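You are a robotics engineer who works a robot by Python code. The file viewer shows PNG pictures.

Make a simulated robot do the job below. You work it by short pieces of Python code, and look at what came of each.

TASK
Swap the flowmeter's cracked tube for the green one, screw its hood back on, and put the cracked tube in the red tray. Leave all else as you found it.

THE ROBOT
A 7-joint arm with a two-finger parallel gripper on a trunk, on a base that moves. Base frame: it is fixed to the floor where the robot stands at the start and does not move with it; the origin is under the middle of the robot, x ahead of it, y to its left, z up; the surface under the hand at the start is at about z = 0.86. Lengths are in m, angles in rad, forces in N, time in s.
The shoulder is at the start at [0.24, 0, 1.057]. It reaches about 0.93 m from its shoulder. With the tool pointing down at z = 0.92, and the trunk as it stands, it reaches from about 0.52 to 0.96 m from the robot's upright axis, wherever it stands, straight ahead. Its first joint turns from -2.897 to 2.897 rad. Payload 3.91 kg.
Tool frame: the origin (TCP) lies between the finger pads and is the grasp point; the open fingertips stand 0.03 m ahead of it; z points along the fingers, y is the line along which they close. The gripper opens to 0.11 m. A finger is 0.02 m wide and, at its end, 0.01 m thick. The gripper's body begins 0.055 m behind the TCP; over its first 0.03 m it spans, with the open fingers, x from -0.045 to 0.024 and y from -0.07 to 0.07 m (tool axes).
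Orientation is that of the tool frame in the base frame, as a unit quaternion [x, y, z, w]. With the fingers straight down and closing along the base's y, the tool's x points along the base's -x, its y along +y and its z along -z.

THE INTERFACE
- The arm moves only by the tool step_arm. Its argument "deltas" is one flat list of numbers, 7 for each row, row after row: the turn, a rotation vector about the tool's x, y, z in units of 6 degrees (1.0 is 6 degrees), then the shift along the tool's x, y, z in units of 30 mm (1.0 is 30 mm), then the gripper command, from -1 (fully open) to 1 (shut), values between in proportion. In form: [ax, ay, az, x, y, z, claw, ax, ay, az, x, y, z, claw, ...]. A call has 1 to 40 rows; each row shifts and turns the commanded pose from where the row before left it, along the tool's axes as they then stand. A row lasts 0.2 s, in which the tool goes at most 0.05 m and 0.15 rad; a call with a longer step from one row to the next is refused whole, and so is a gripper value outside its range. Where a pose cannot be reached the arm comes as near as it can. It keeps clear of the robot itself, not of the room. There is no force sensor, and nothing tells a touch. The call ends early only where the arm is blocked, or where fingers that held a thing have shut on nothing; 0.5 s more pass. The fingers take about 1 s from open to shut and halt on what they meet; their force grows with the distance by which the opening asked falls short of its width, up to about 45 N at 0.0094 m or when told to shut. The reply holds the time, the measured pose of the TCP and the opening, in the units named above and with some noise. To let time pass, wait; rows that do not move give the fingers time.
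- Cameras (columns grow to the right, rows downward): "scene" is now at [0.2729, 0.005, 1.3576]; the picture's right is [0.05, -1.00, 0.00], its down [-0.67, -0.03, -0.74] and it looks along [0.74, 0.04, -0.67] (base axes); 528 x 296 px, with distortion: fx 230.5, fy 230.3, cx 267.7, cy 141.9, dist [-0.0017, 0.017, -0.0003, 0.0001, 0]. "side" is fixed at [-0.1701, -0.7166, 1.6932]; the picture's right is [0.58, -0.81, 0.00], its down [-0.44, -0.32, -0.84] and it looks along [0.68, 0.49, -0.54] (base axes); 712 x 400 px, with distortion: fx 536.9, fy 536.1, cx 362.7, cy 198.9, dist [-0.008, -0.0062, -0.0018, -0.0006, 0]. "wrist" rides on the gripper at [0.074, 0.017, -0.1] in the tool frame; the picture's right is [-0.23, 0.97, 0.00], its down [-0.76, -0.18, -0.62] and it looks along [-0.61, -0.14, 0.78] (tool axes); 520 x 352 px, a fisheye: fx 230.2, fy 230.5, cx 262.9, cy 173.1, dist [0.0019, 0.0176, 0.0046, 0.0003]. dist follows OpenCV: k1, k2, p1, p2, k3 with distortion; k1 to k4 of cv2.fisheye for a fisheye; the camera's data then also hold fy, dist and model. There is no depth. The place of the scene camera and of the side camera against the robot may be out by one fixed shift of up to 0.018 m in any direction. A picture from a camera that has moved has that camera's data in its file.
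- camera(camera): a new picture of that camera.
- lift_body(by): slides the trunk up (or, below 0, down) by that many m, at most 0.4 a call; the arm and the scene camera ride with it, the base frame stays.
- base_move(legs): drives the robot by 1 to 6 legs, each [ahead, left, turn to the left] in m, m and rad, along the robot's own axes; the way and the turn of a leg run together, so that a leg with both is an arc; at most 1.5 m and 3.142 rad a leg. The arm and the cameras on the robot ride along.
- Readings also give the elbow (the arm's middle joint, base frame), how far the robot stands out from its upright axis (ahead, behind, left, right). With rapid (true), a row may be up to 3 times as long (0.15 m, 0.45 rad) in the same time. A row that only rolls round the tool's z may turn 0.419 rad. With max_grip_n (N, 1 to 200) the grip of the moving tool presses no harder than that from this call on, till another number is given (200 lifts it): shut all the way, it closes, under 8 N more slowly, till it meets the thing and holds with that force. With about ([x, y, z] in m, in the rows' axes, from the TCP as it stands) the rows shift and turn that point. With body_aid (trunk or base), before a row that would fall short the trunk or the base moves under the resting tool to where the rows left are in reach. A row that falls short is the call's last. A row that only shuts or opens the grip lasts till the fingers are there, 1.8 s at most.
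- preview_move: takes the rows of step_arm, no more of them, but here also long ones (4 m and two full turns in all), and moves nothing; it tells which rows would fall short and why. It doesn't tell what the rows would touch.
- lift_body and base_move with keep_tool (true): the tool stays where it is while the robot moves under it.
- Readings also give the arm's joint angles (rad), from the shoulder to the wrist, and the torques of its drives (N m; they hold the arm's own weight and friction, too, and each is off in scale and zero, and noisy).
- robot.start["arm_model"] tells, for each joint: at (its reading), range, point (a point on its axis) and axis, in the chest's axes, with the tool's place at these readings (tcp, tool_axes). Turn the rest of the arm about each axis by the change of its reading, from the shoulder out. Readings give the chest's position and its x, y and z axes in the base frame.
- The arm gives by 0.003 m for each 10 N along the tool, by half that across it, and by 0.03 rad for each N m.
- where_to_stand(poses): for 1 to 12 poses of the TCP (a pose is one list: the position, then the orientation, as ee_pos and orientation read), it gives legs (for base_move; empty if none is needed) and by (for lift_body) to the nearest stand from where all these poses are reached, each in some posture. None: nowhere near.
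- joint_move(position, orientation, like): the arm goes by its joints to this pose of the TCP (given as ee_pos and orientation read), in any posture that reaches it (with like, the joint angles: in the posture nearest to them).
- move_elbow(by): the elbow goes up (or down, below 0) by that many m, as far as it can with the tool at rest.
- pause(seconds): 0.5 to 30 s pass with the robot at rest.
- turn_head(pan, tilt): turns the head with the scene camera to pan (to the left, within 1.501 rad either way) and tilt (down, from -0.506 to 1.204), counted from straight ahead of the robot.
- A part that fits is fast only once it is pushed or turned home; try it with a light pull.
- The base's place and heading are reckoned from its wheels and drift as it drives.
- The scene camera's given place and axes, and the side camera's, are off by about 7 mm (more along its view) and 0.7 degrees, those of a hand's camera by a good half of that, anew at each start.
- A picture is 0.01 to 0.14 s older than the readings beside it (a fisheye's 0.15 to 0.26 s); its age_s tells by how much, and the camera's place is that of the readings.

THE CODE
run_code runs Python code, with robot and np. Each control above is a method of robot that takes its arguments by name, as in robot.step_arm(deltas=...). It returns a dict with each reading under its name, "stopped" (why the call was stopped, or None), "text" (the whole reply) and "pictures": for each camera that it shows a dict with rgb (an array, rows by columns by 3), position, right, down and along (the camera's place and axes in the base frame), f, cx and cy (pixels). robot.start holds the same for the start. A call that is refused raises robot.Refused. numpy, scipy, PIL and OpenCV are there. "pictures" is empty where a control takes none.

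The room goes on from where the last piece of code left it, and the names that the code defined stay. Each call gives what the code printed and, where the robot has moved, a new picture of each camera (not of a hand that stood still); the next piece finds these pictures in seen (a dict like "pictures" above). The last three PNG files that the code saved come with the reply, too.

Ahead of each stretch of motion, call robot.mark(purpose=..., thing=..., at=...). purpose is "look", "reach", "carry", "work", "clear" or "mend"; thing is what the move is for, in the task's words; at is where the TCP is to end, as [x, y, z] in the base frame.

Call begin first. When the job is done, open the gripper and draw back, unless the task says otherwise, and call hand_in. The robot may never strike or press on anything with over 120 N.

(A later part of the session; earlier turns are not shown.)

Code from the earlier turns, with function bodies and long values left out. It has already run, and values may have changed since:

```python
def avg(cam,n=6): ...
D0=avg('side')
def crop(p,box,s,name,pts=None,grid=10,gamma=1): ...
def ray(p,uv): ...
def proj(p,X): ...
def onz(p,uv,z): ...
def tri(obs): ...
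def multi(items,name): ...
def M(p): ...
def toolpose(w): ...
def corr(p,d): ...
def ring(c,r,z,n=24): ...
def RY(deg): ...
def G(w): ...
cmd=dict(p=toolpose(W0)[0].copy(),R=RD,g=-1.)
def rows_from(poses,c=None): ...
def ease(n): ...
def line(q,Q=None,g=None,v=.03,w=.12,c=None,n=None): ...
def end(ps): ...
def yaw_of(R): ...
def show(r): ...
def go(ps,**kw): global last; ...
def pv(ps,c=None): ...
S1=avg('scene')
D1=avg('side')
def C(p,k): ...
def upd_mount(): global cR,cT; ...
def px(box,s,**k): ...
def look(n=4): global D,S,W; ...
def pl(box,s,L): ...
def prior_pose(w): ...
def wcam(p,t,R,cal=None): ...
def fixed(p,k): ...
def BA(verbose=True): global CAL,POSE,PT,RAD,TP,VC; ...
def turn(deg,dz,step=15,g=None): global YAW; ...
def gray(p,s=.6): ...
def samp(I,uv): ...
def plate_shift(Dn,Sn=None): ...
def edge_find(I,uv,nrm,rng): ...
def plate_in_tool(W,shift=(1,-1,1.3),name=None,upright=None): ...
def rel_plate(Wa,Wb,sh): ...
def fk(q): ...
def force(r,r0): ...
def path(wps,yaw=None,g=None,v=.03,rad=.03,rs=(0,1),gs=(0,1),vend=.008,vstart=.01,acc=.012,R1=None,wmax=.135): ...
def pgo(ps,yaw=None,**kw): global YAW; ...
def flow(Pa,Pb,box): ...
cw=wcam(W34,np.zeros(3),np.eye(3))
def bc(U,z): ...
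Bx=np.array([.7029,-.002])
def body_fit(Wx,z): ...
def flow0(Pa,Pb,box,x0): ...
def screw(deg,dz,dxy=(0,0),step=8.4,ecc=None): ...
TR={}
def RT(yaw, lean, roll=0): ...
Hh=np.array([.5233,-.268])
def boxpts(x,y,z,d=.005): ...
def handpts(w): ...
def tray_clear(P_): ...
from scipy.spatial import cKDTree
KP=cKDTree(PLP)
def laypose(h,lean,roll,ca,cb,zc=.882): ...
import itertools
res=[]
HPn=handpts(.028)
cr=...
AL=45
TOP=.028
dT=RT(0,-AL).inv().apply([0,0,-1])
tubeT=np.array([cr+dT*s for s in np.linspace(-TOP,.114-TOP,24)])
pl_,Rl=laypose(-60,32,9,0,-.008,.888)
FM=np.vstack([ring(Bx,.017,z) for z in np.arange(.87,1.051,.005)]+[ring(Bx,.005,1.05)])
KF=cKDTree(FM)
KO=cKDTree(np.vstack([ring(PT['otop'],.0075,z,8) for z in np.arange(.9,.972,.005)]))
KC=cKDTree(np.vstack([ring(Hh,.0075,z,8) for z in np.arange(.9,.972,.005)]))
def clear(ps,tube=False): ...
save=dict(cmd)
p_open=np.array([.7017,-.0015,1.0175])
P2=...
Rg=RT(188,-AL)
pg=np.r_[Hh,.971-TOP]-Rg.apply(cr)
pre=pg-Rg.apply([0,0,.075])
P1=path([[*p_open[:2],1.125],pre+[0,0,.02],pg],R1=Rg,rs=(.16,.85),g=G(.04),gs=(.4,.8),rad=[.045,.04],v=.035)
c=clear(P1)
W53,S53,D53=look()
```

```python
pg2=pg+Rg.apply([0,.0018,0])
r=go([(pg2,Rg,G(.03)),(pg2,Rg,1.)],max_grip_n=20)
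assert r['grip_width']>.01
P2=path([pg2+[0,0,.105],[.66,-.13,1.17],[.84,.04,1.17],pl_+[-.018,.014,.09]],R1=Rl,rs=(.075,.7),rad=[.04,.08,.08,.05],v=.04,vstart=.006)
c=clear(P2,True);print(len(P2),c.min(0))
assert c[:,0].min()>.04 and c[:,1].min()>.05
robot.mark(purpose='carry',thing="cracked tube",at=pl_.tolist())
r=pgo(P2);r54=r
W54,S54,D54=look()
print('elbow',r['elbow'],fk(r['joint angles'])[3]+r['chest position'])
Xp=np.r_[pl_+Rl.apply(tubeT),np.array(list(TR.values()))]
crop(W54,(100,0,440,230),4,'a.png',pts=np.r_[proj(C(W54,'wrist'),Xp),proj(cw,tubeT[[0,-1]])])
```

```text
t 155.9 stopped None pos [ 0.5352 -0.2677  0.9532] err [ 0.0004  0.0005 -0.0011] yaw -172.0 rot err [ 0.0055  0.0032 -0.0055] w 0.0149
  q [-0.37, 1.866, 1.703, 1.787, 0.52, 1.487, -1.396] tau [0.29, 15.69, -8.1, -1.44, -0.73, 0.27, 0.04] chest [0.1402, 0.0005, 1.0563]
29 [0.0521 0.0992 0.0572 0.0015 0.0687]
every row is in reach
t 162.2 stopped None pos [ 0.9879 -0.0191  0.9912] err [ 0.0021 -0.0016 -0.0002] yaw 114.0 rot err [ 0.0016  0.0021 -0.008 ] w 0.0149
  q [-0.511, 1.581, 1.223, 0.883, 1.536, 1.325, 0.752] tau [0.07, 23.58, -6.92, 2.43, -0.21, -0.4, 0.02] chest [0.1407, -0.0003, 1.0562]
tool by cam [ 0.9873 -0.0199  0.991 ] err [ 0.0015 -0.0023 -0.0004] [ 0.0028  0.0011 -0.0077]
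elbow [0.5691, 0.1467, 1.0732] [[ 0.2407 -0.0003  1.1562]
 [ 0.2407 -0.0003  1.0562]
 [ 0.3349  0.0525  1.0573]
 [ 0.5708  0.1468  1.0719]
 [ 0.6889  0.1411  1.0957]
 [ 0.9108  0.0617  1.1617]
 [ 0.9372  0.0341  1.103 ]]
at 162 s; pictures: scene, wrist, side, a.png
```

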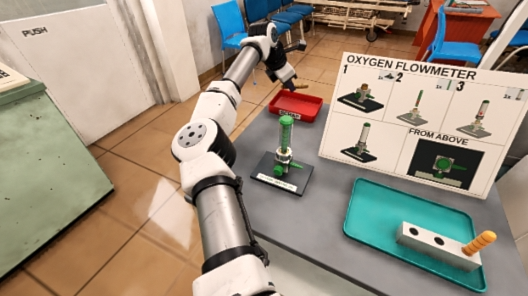

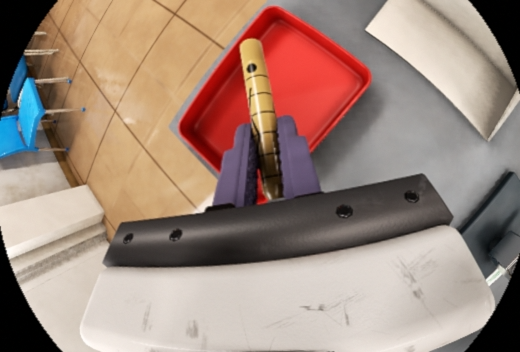

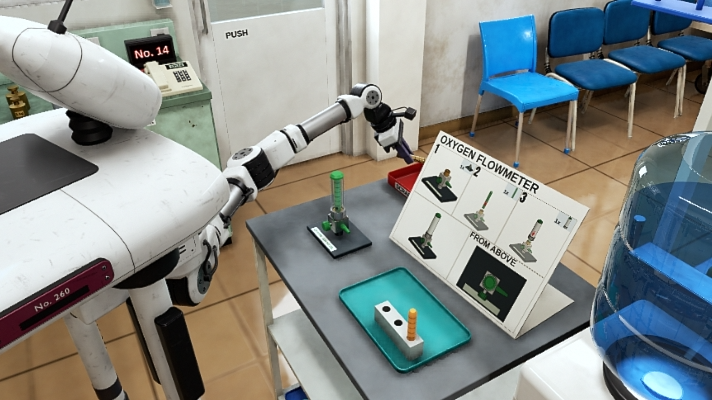

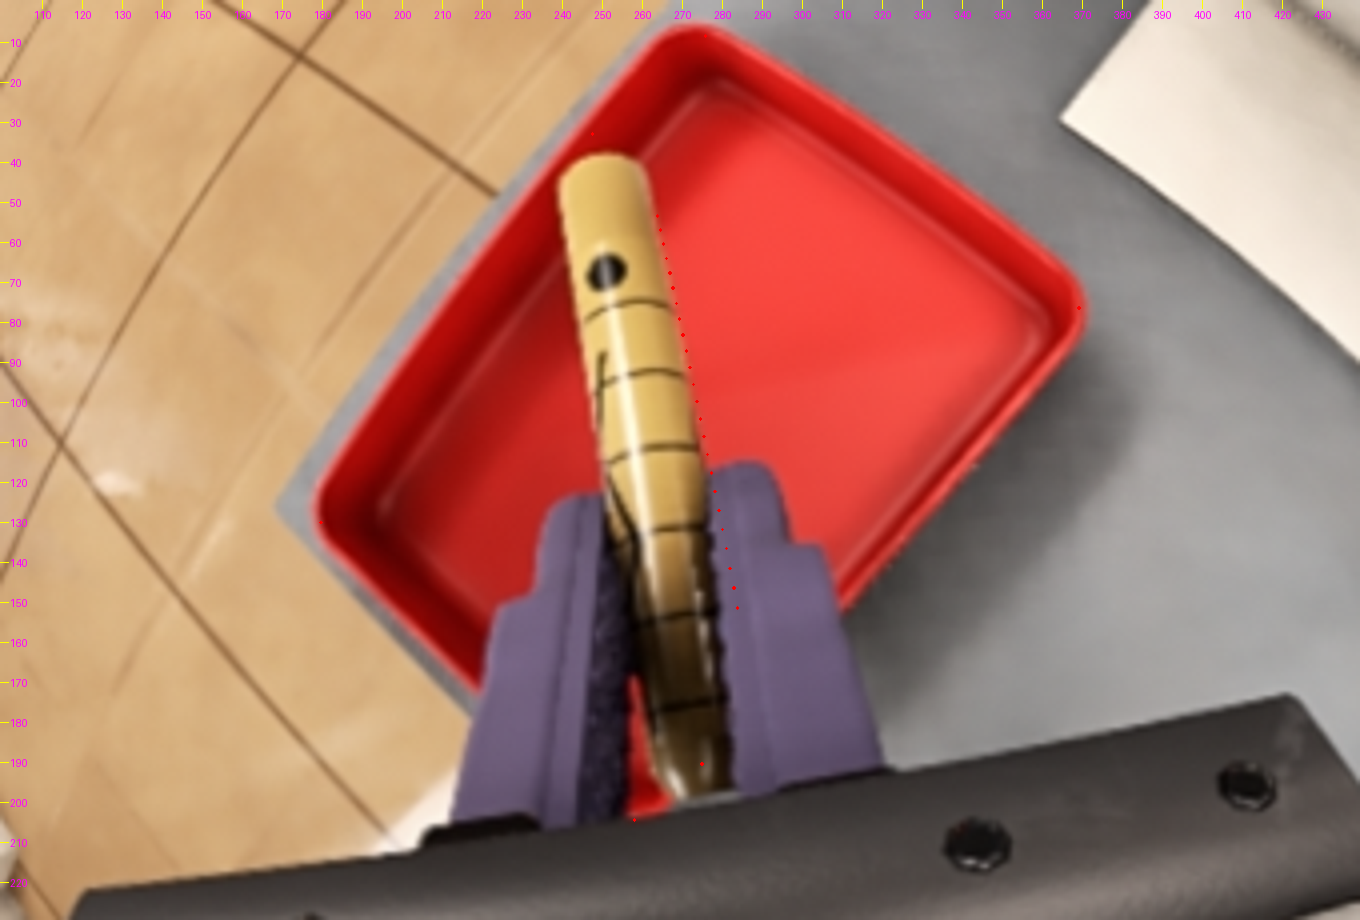

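```python
pf=pl_+[-.001,.001,-.002]
P3=path([pf+[0,0,.035],pf],rad=[.02],v=.02,vend=.004);print(clear(P3,True).min(0))
r=pgo(P3);print(force(r,r54))
W55,S55,D55=look()
robot.mark(purpose='clear',thing="cracked tube",at=[.80,.12,1.17])
r=go([(pf,Rl,G(.022)),(pf,Rl,G(.03))])
W56,S56,D56=look()
multi([(W55,(130,0,420,230),3),(W56,(130,0,420,230),3)],'a.png')
```

```text
[0.0749 0.1524 0.5167 0.4416 0.0088]
every row is in reach
t 164.3 stopped None pos [ 1.0062 -0.0321  0.9018] err [ 0.0034 -0.0016  0.0024] yaw 113.9 rot err [-0.0094 -0.0078 -0.0074] w 0.0149
  q [-0.464, 1.464, 1.269, 0.82, 1.571, 1.197, 0.817] tau [0.57, 20.82, -4.78, 1.91, 0.08, 0.2, 0.09] chest [0.1403, -0.0002, 1.0563]
[ 0.4419  0.3035  4.4755 -0.1322 -0.0241  0.0356]
tool by cam [ 1.0048 -0.0331  0.902 ] err [ 0.002  -0.0025  0.0026] [-0.0077 -0.0053 -0.0102]
t 165.7 stopped None pos [ 1.0053 -0.0315  0.8997] err [ 0.0025 -0.001   0.0003] yaw 114.0 rot err [ 0.0024 -0.     -0.0063] w 0.0299
  q [-0.457, 1.468, 1.276, 0.812, 1.574, 1.203, 0.813] tau [0.23, 23.76, -6.43, 2.67, -0.29, -0.33, 0.03] chest [0.1407, -0.0003, 1.0562]
tool by cam [ 1.0048 -0.0318  0.8996] err [ 0.002  -0.0013  0.0002] [ 0.0019  0.0021 -0.0066]
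at 166 s; pictures: scene, wrist, side, a.png
```

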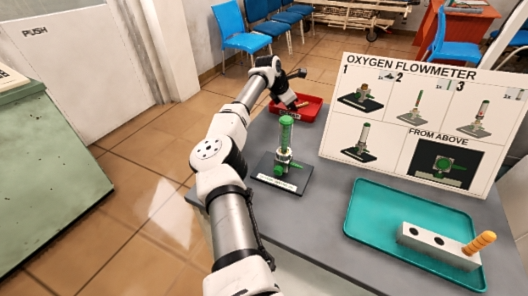

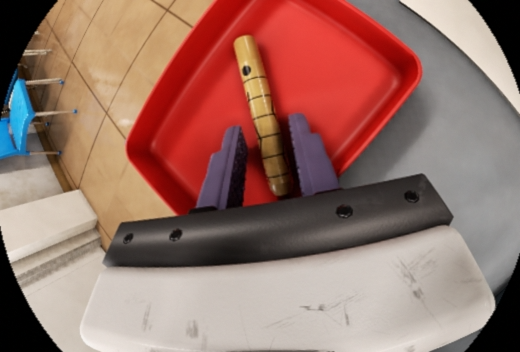

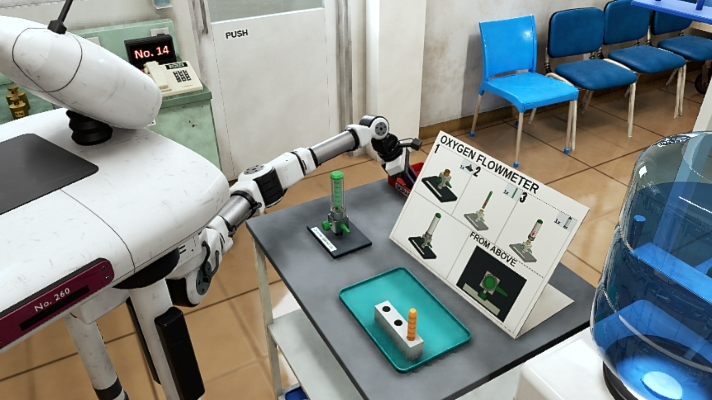

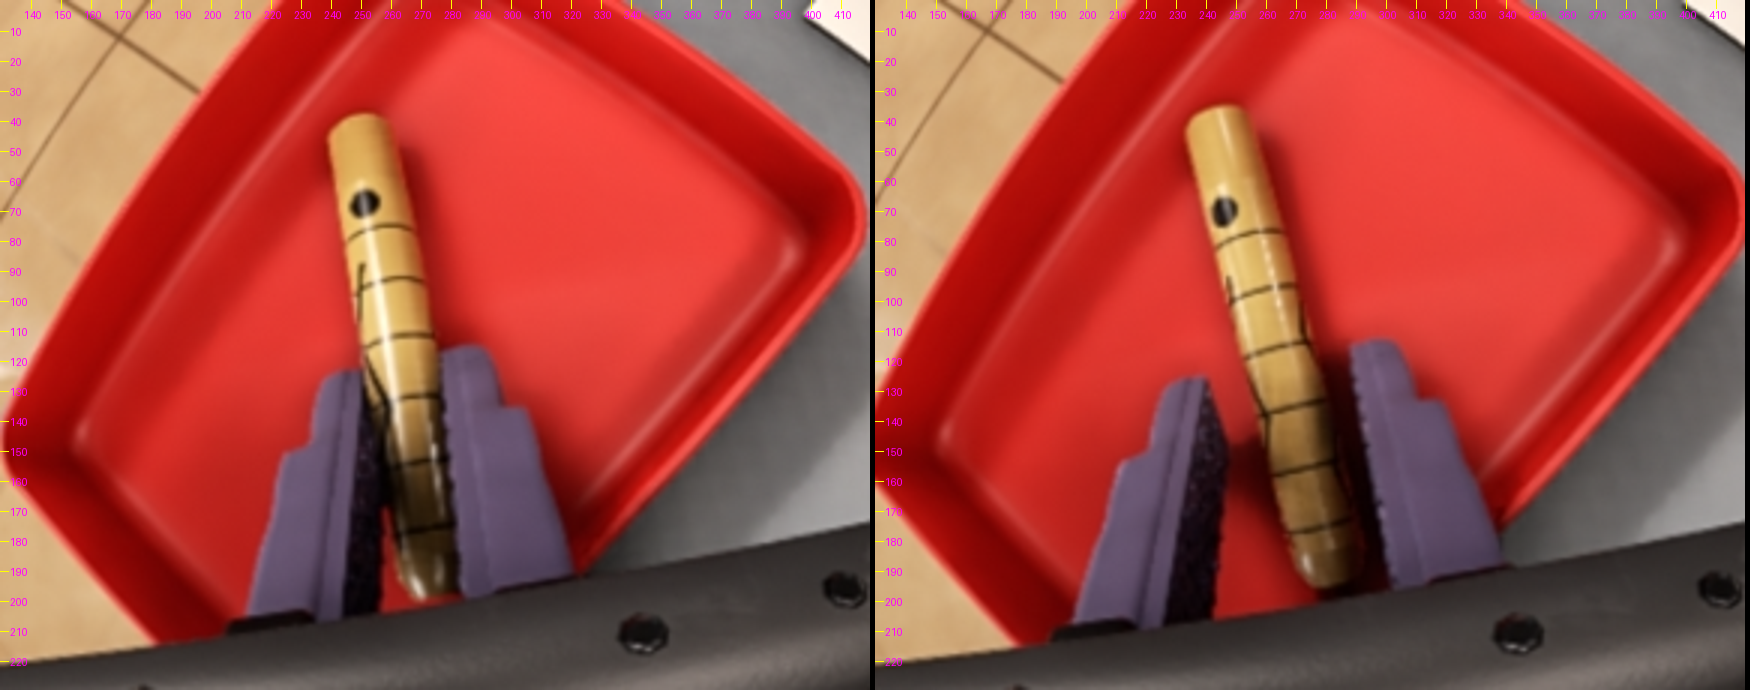

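```python
robot.mark(purpose='clear',thing="cracked tube",at=[.88,.08,1.12])
P4=path([pf+[-.012,.008,.09],[.88,.08,1.12]],g=-1.,gs=(.3,.9),rad=[.05],v=.035);print(clear(P4).min(0))
r=pgo(P4)
W57,S57,D57=look(6)
print('plate',plate_shift(D57,S57))
for n,b in[('rack',(372,325,425,362)),('orange',(405,305,420,340)),('teal tray',(430,315,475,365)),('red tray',(384,158,412,195)),('placard',(450,240,530,325))]:print(n,flow(D0,D57,b))
multi([(D57,(310,160,375,262),9),(D1,(310,160,375,262),9)],'a.png')
multi([(S57,(255,82,330,190),8),(S1,(255,82,330,190),8)],'b.png')
```

```text
[0.0746 0.1219 0.5166 0.4397 0.0085]
every row is in reach
t 168.9 stopped None pos [0.8814 0.0797 1.12  ] err [ 0.0014 -0.0003  0.    ] yaw 114.3 rot err [ 0.0014  0.0008 -0.002 ] w 0.1094
  q [-0.841, 1.691, 1.066, 1.21, 1.41, 1.552, 0.658] tau [0.2, 19.82, -7.57, 1.22, -0.24, -0.37, 0.03] chest [0.141, 0.0002, 1.0557]
tool by cam [0.8821 0.0786 1.119 ] err [ 0.0021 -0.0014 -0.001 ] [ 0.002   0.0037 -0.0045]
plate [array([ 1.97, -1.9 ,  1.77]), array([ 2.16, -1.83,  2.02])]
rack [0.418  0.2457]
orange [0.5467 0.1942]
teal tray [0.4583 0.2507]
red tray [0.0752 0.0447]
placard [ 0.0021 -0.001 ]
at 169 s; pictures: scene, wrist, side, a.png, b.png
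```

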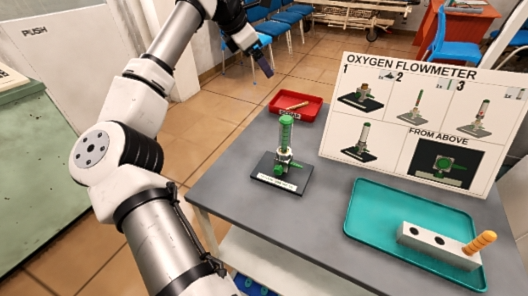

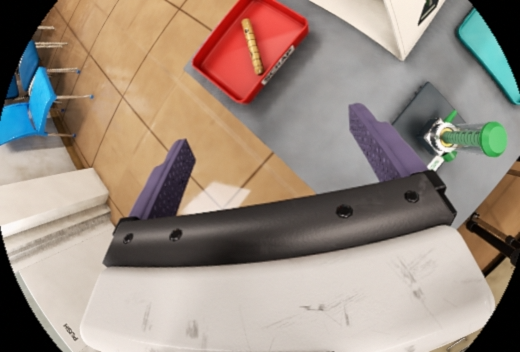

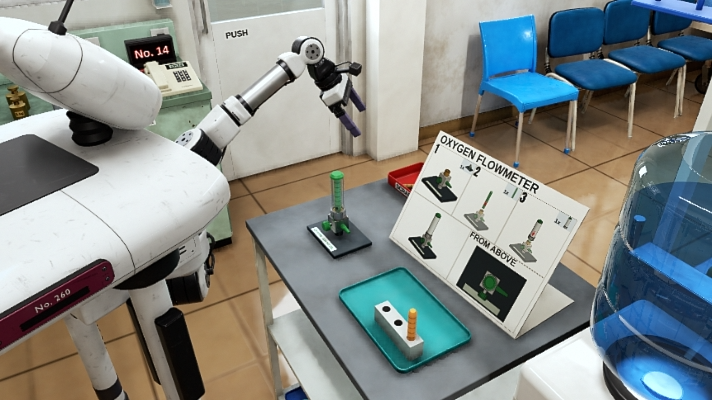

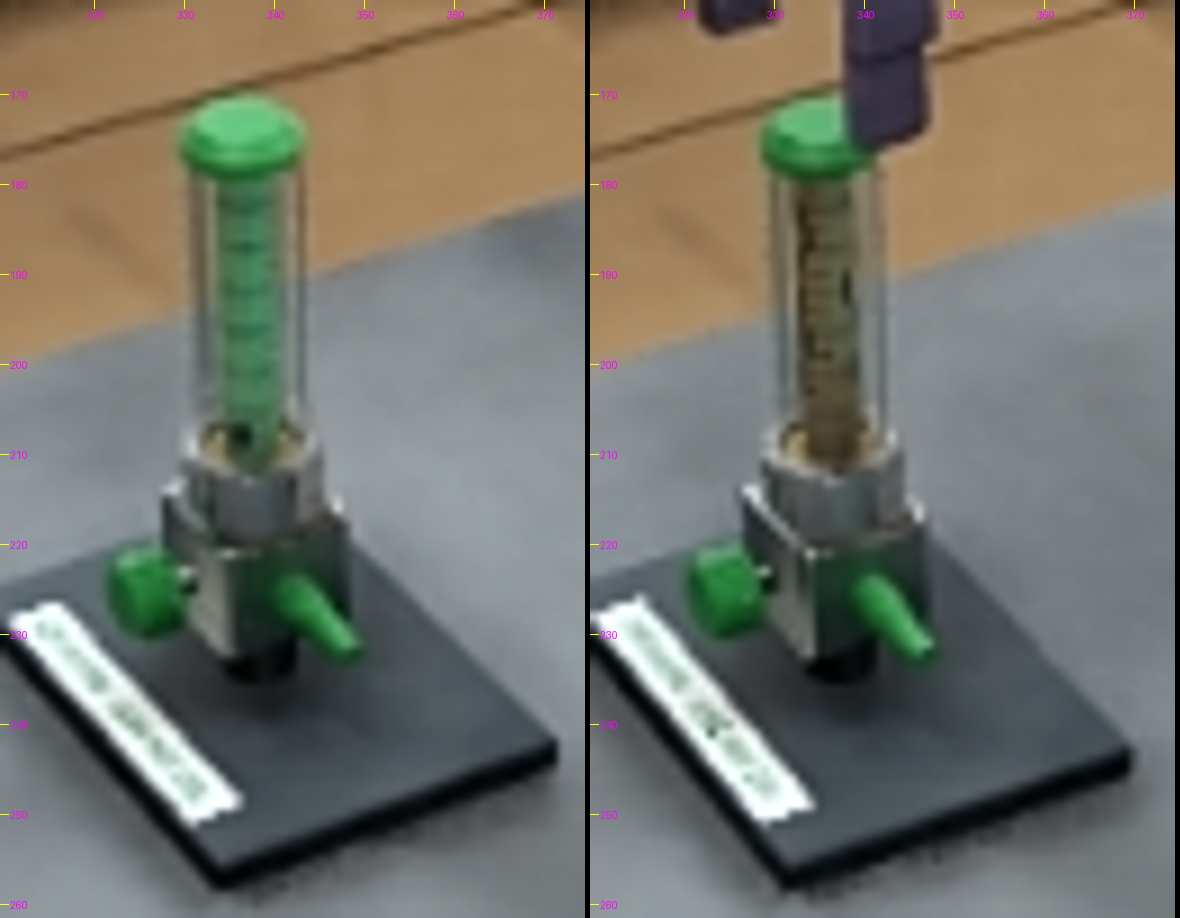

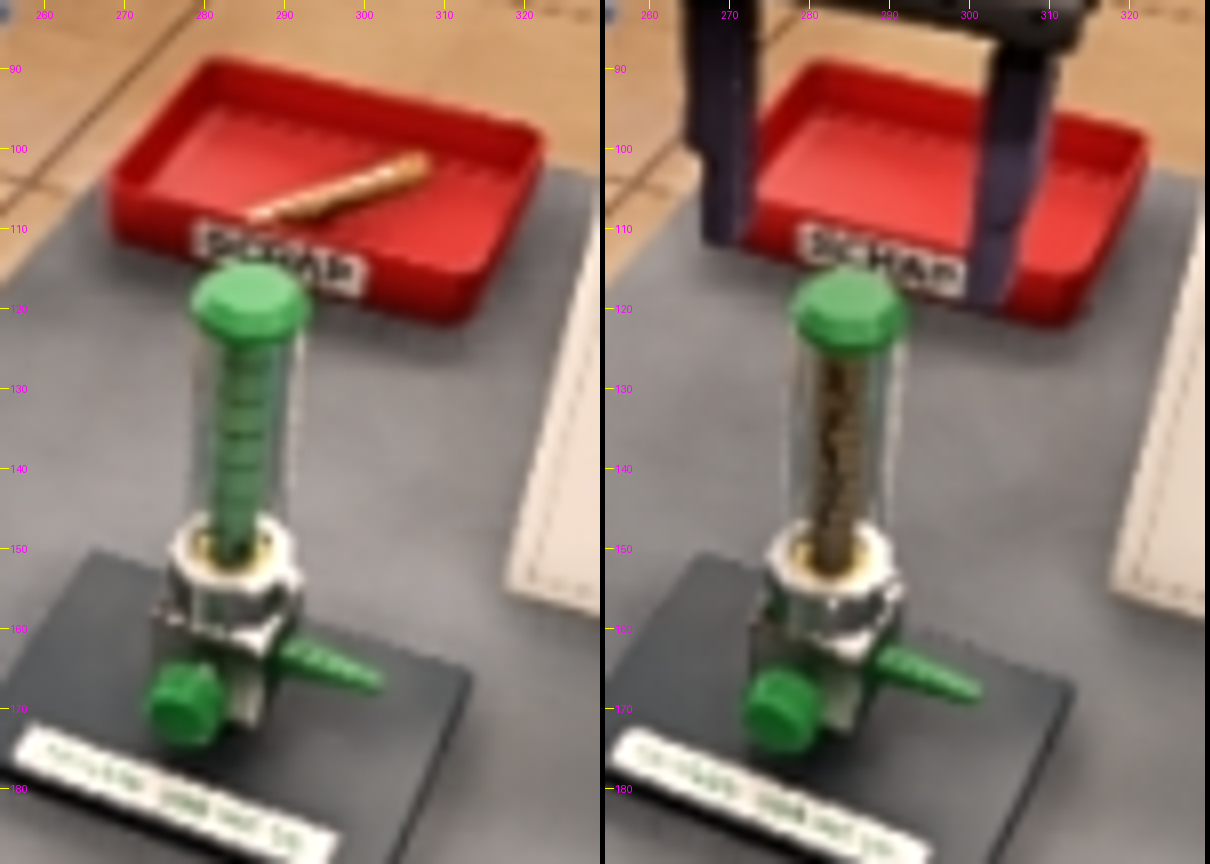

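Request:
hand_in()

```text
Handed in.
```

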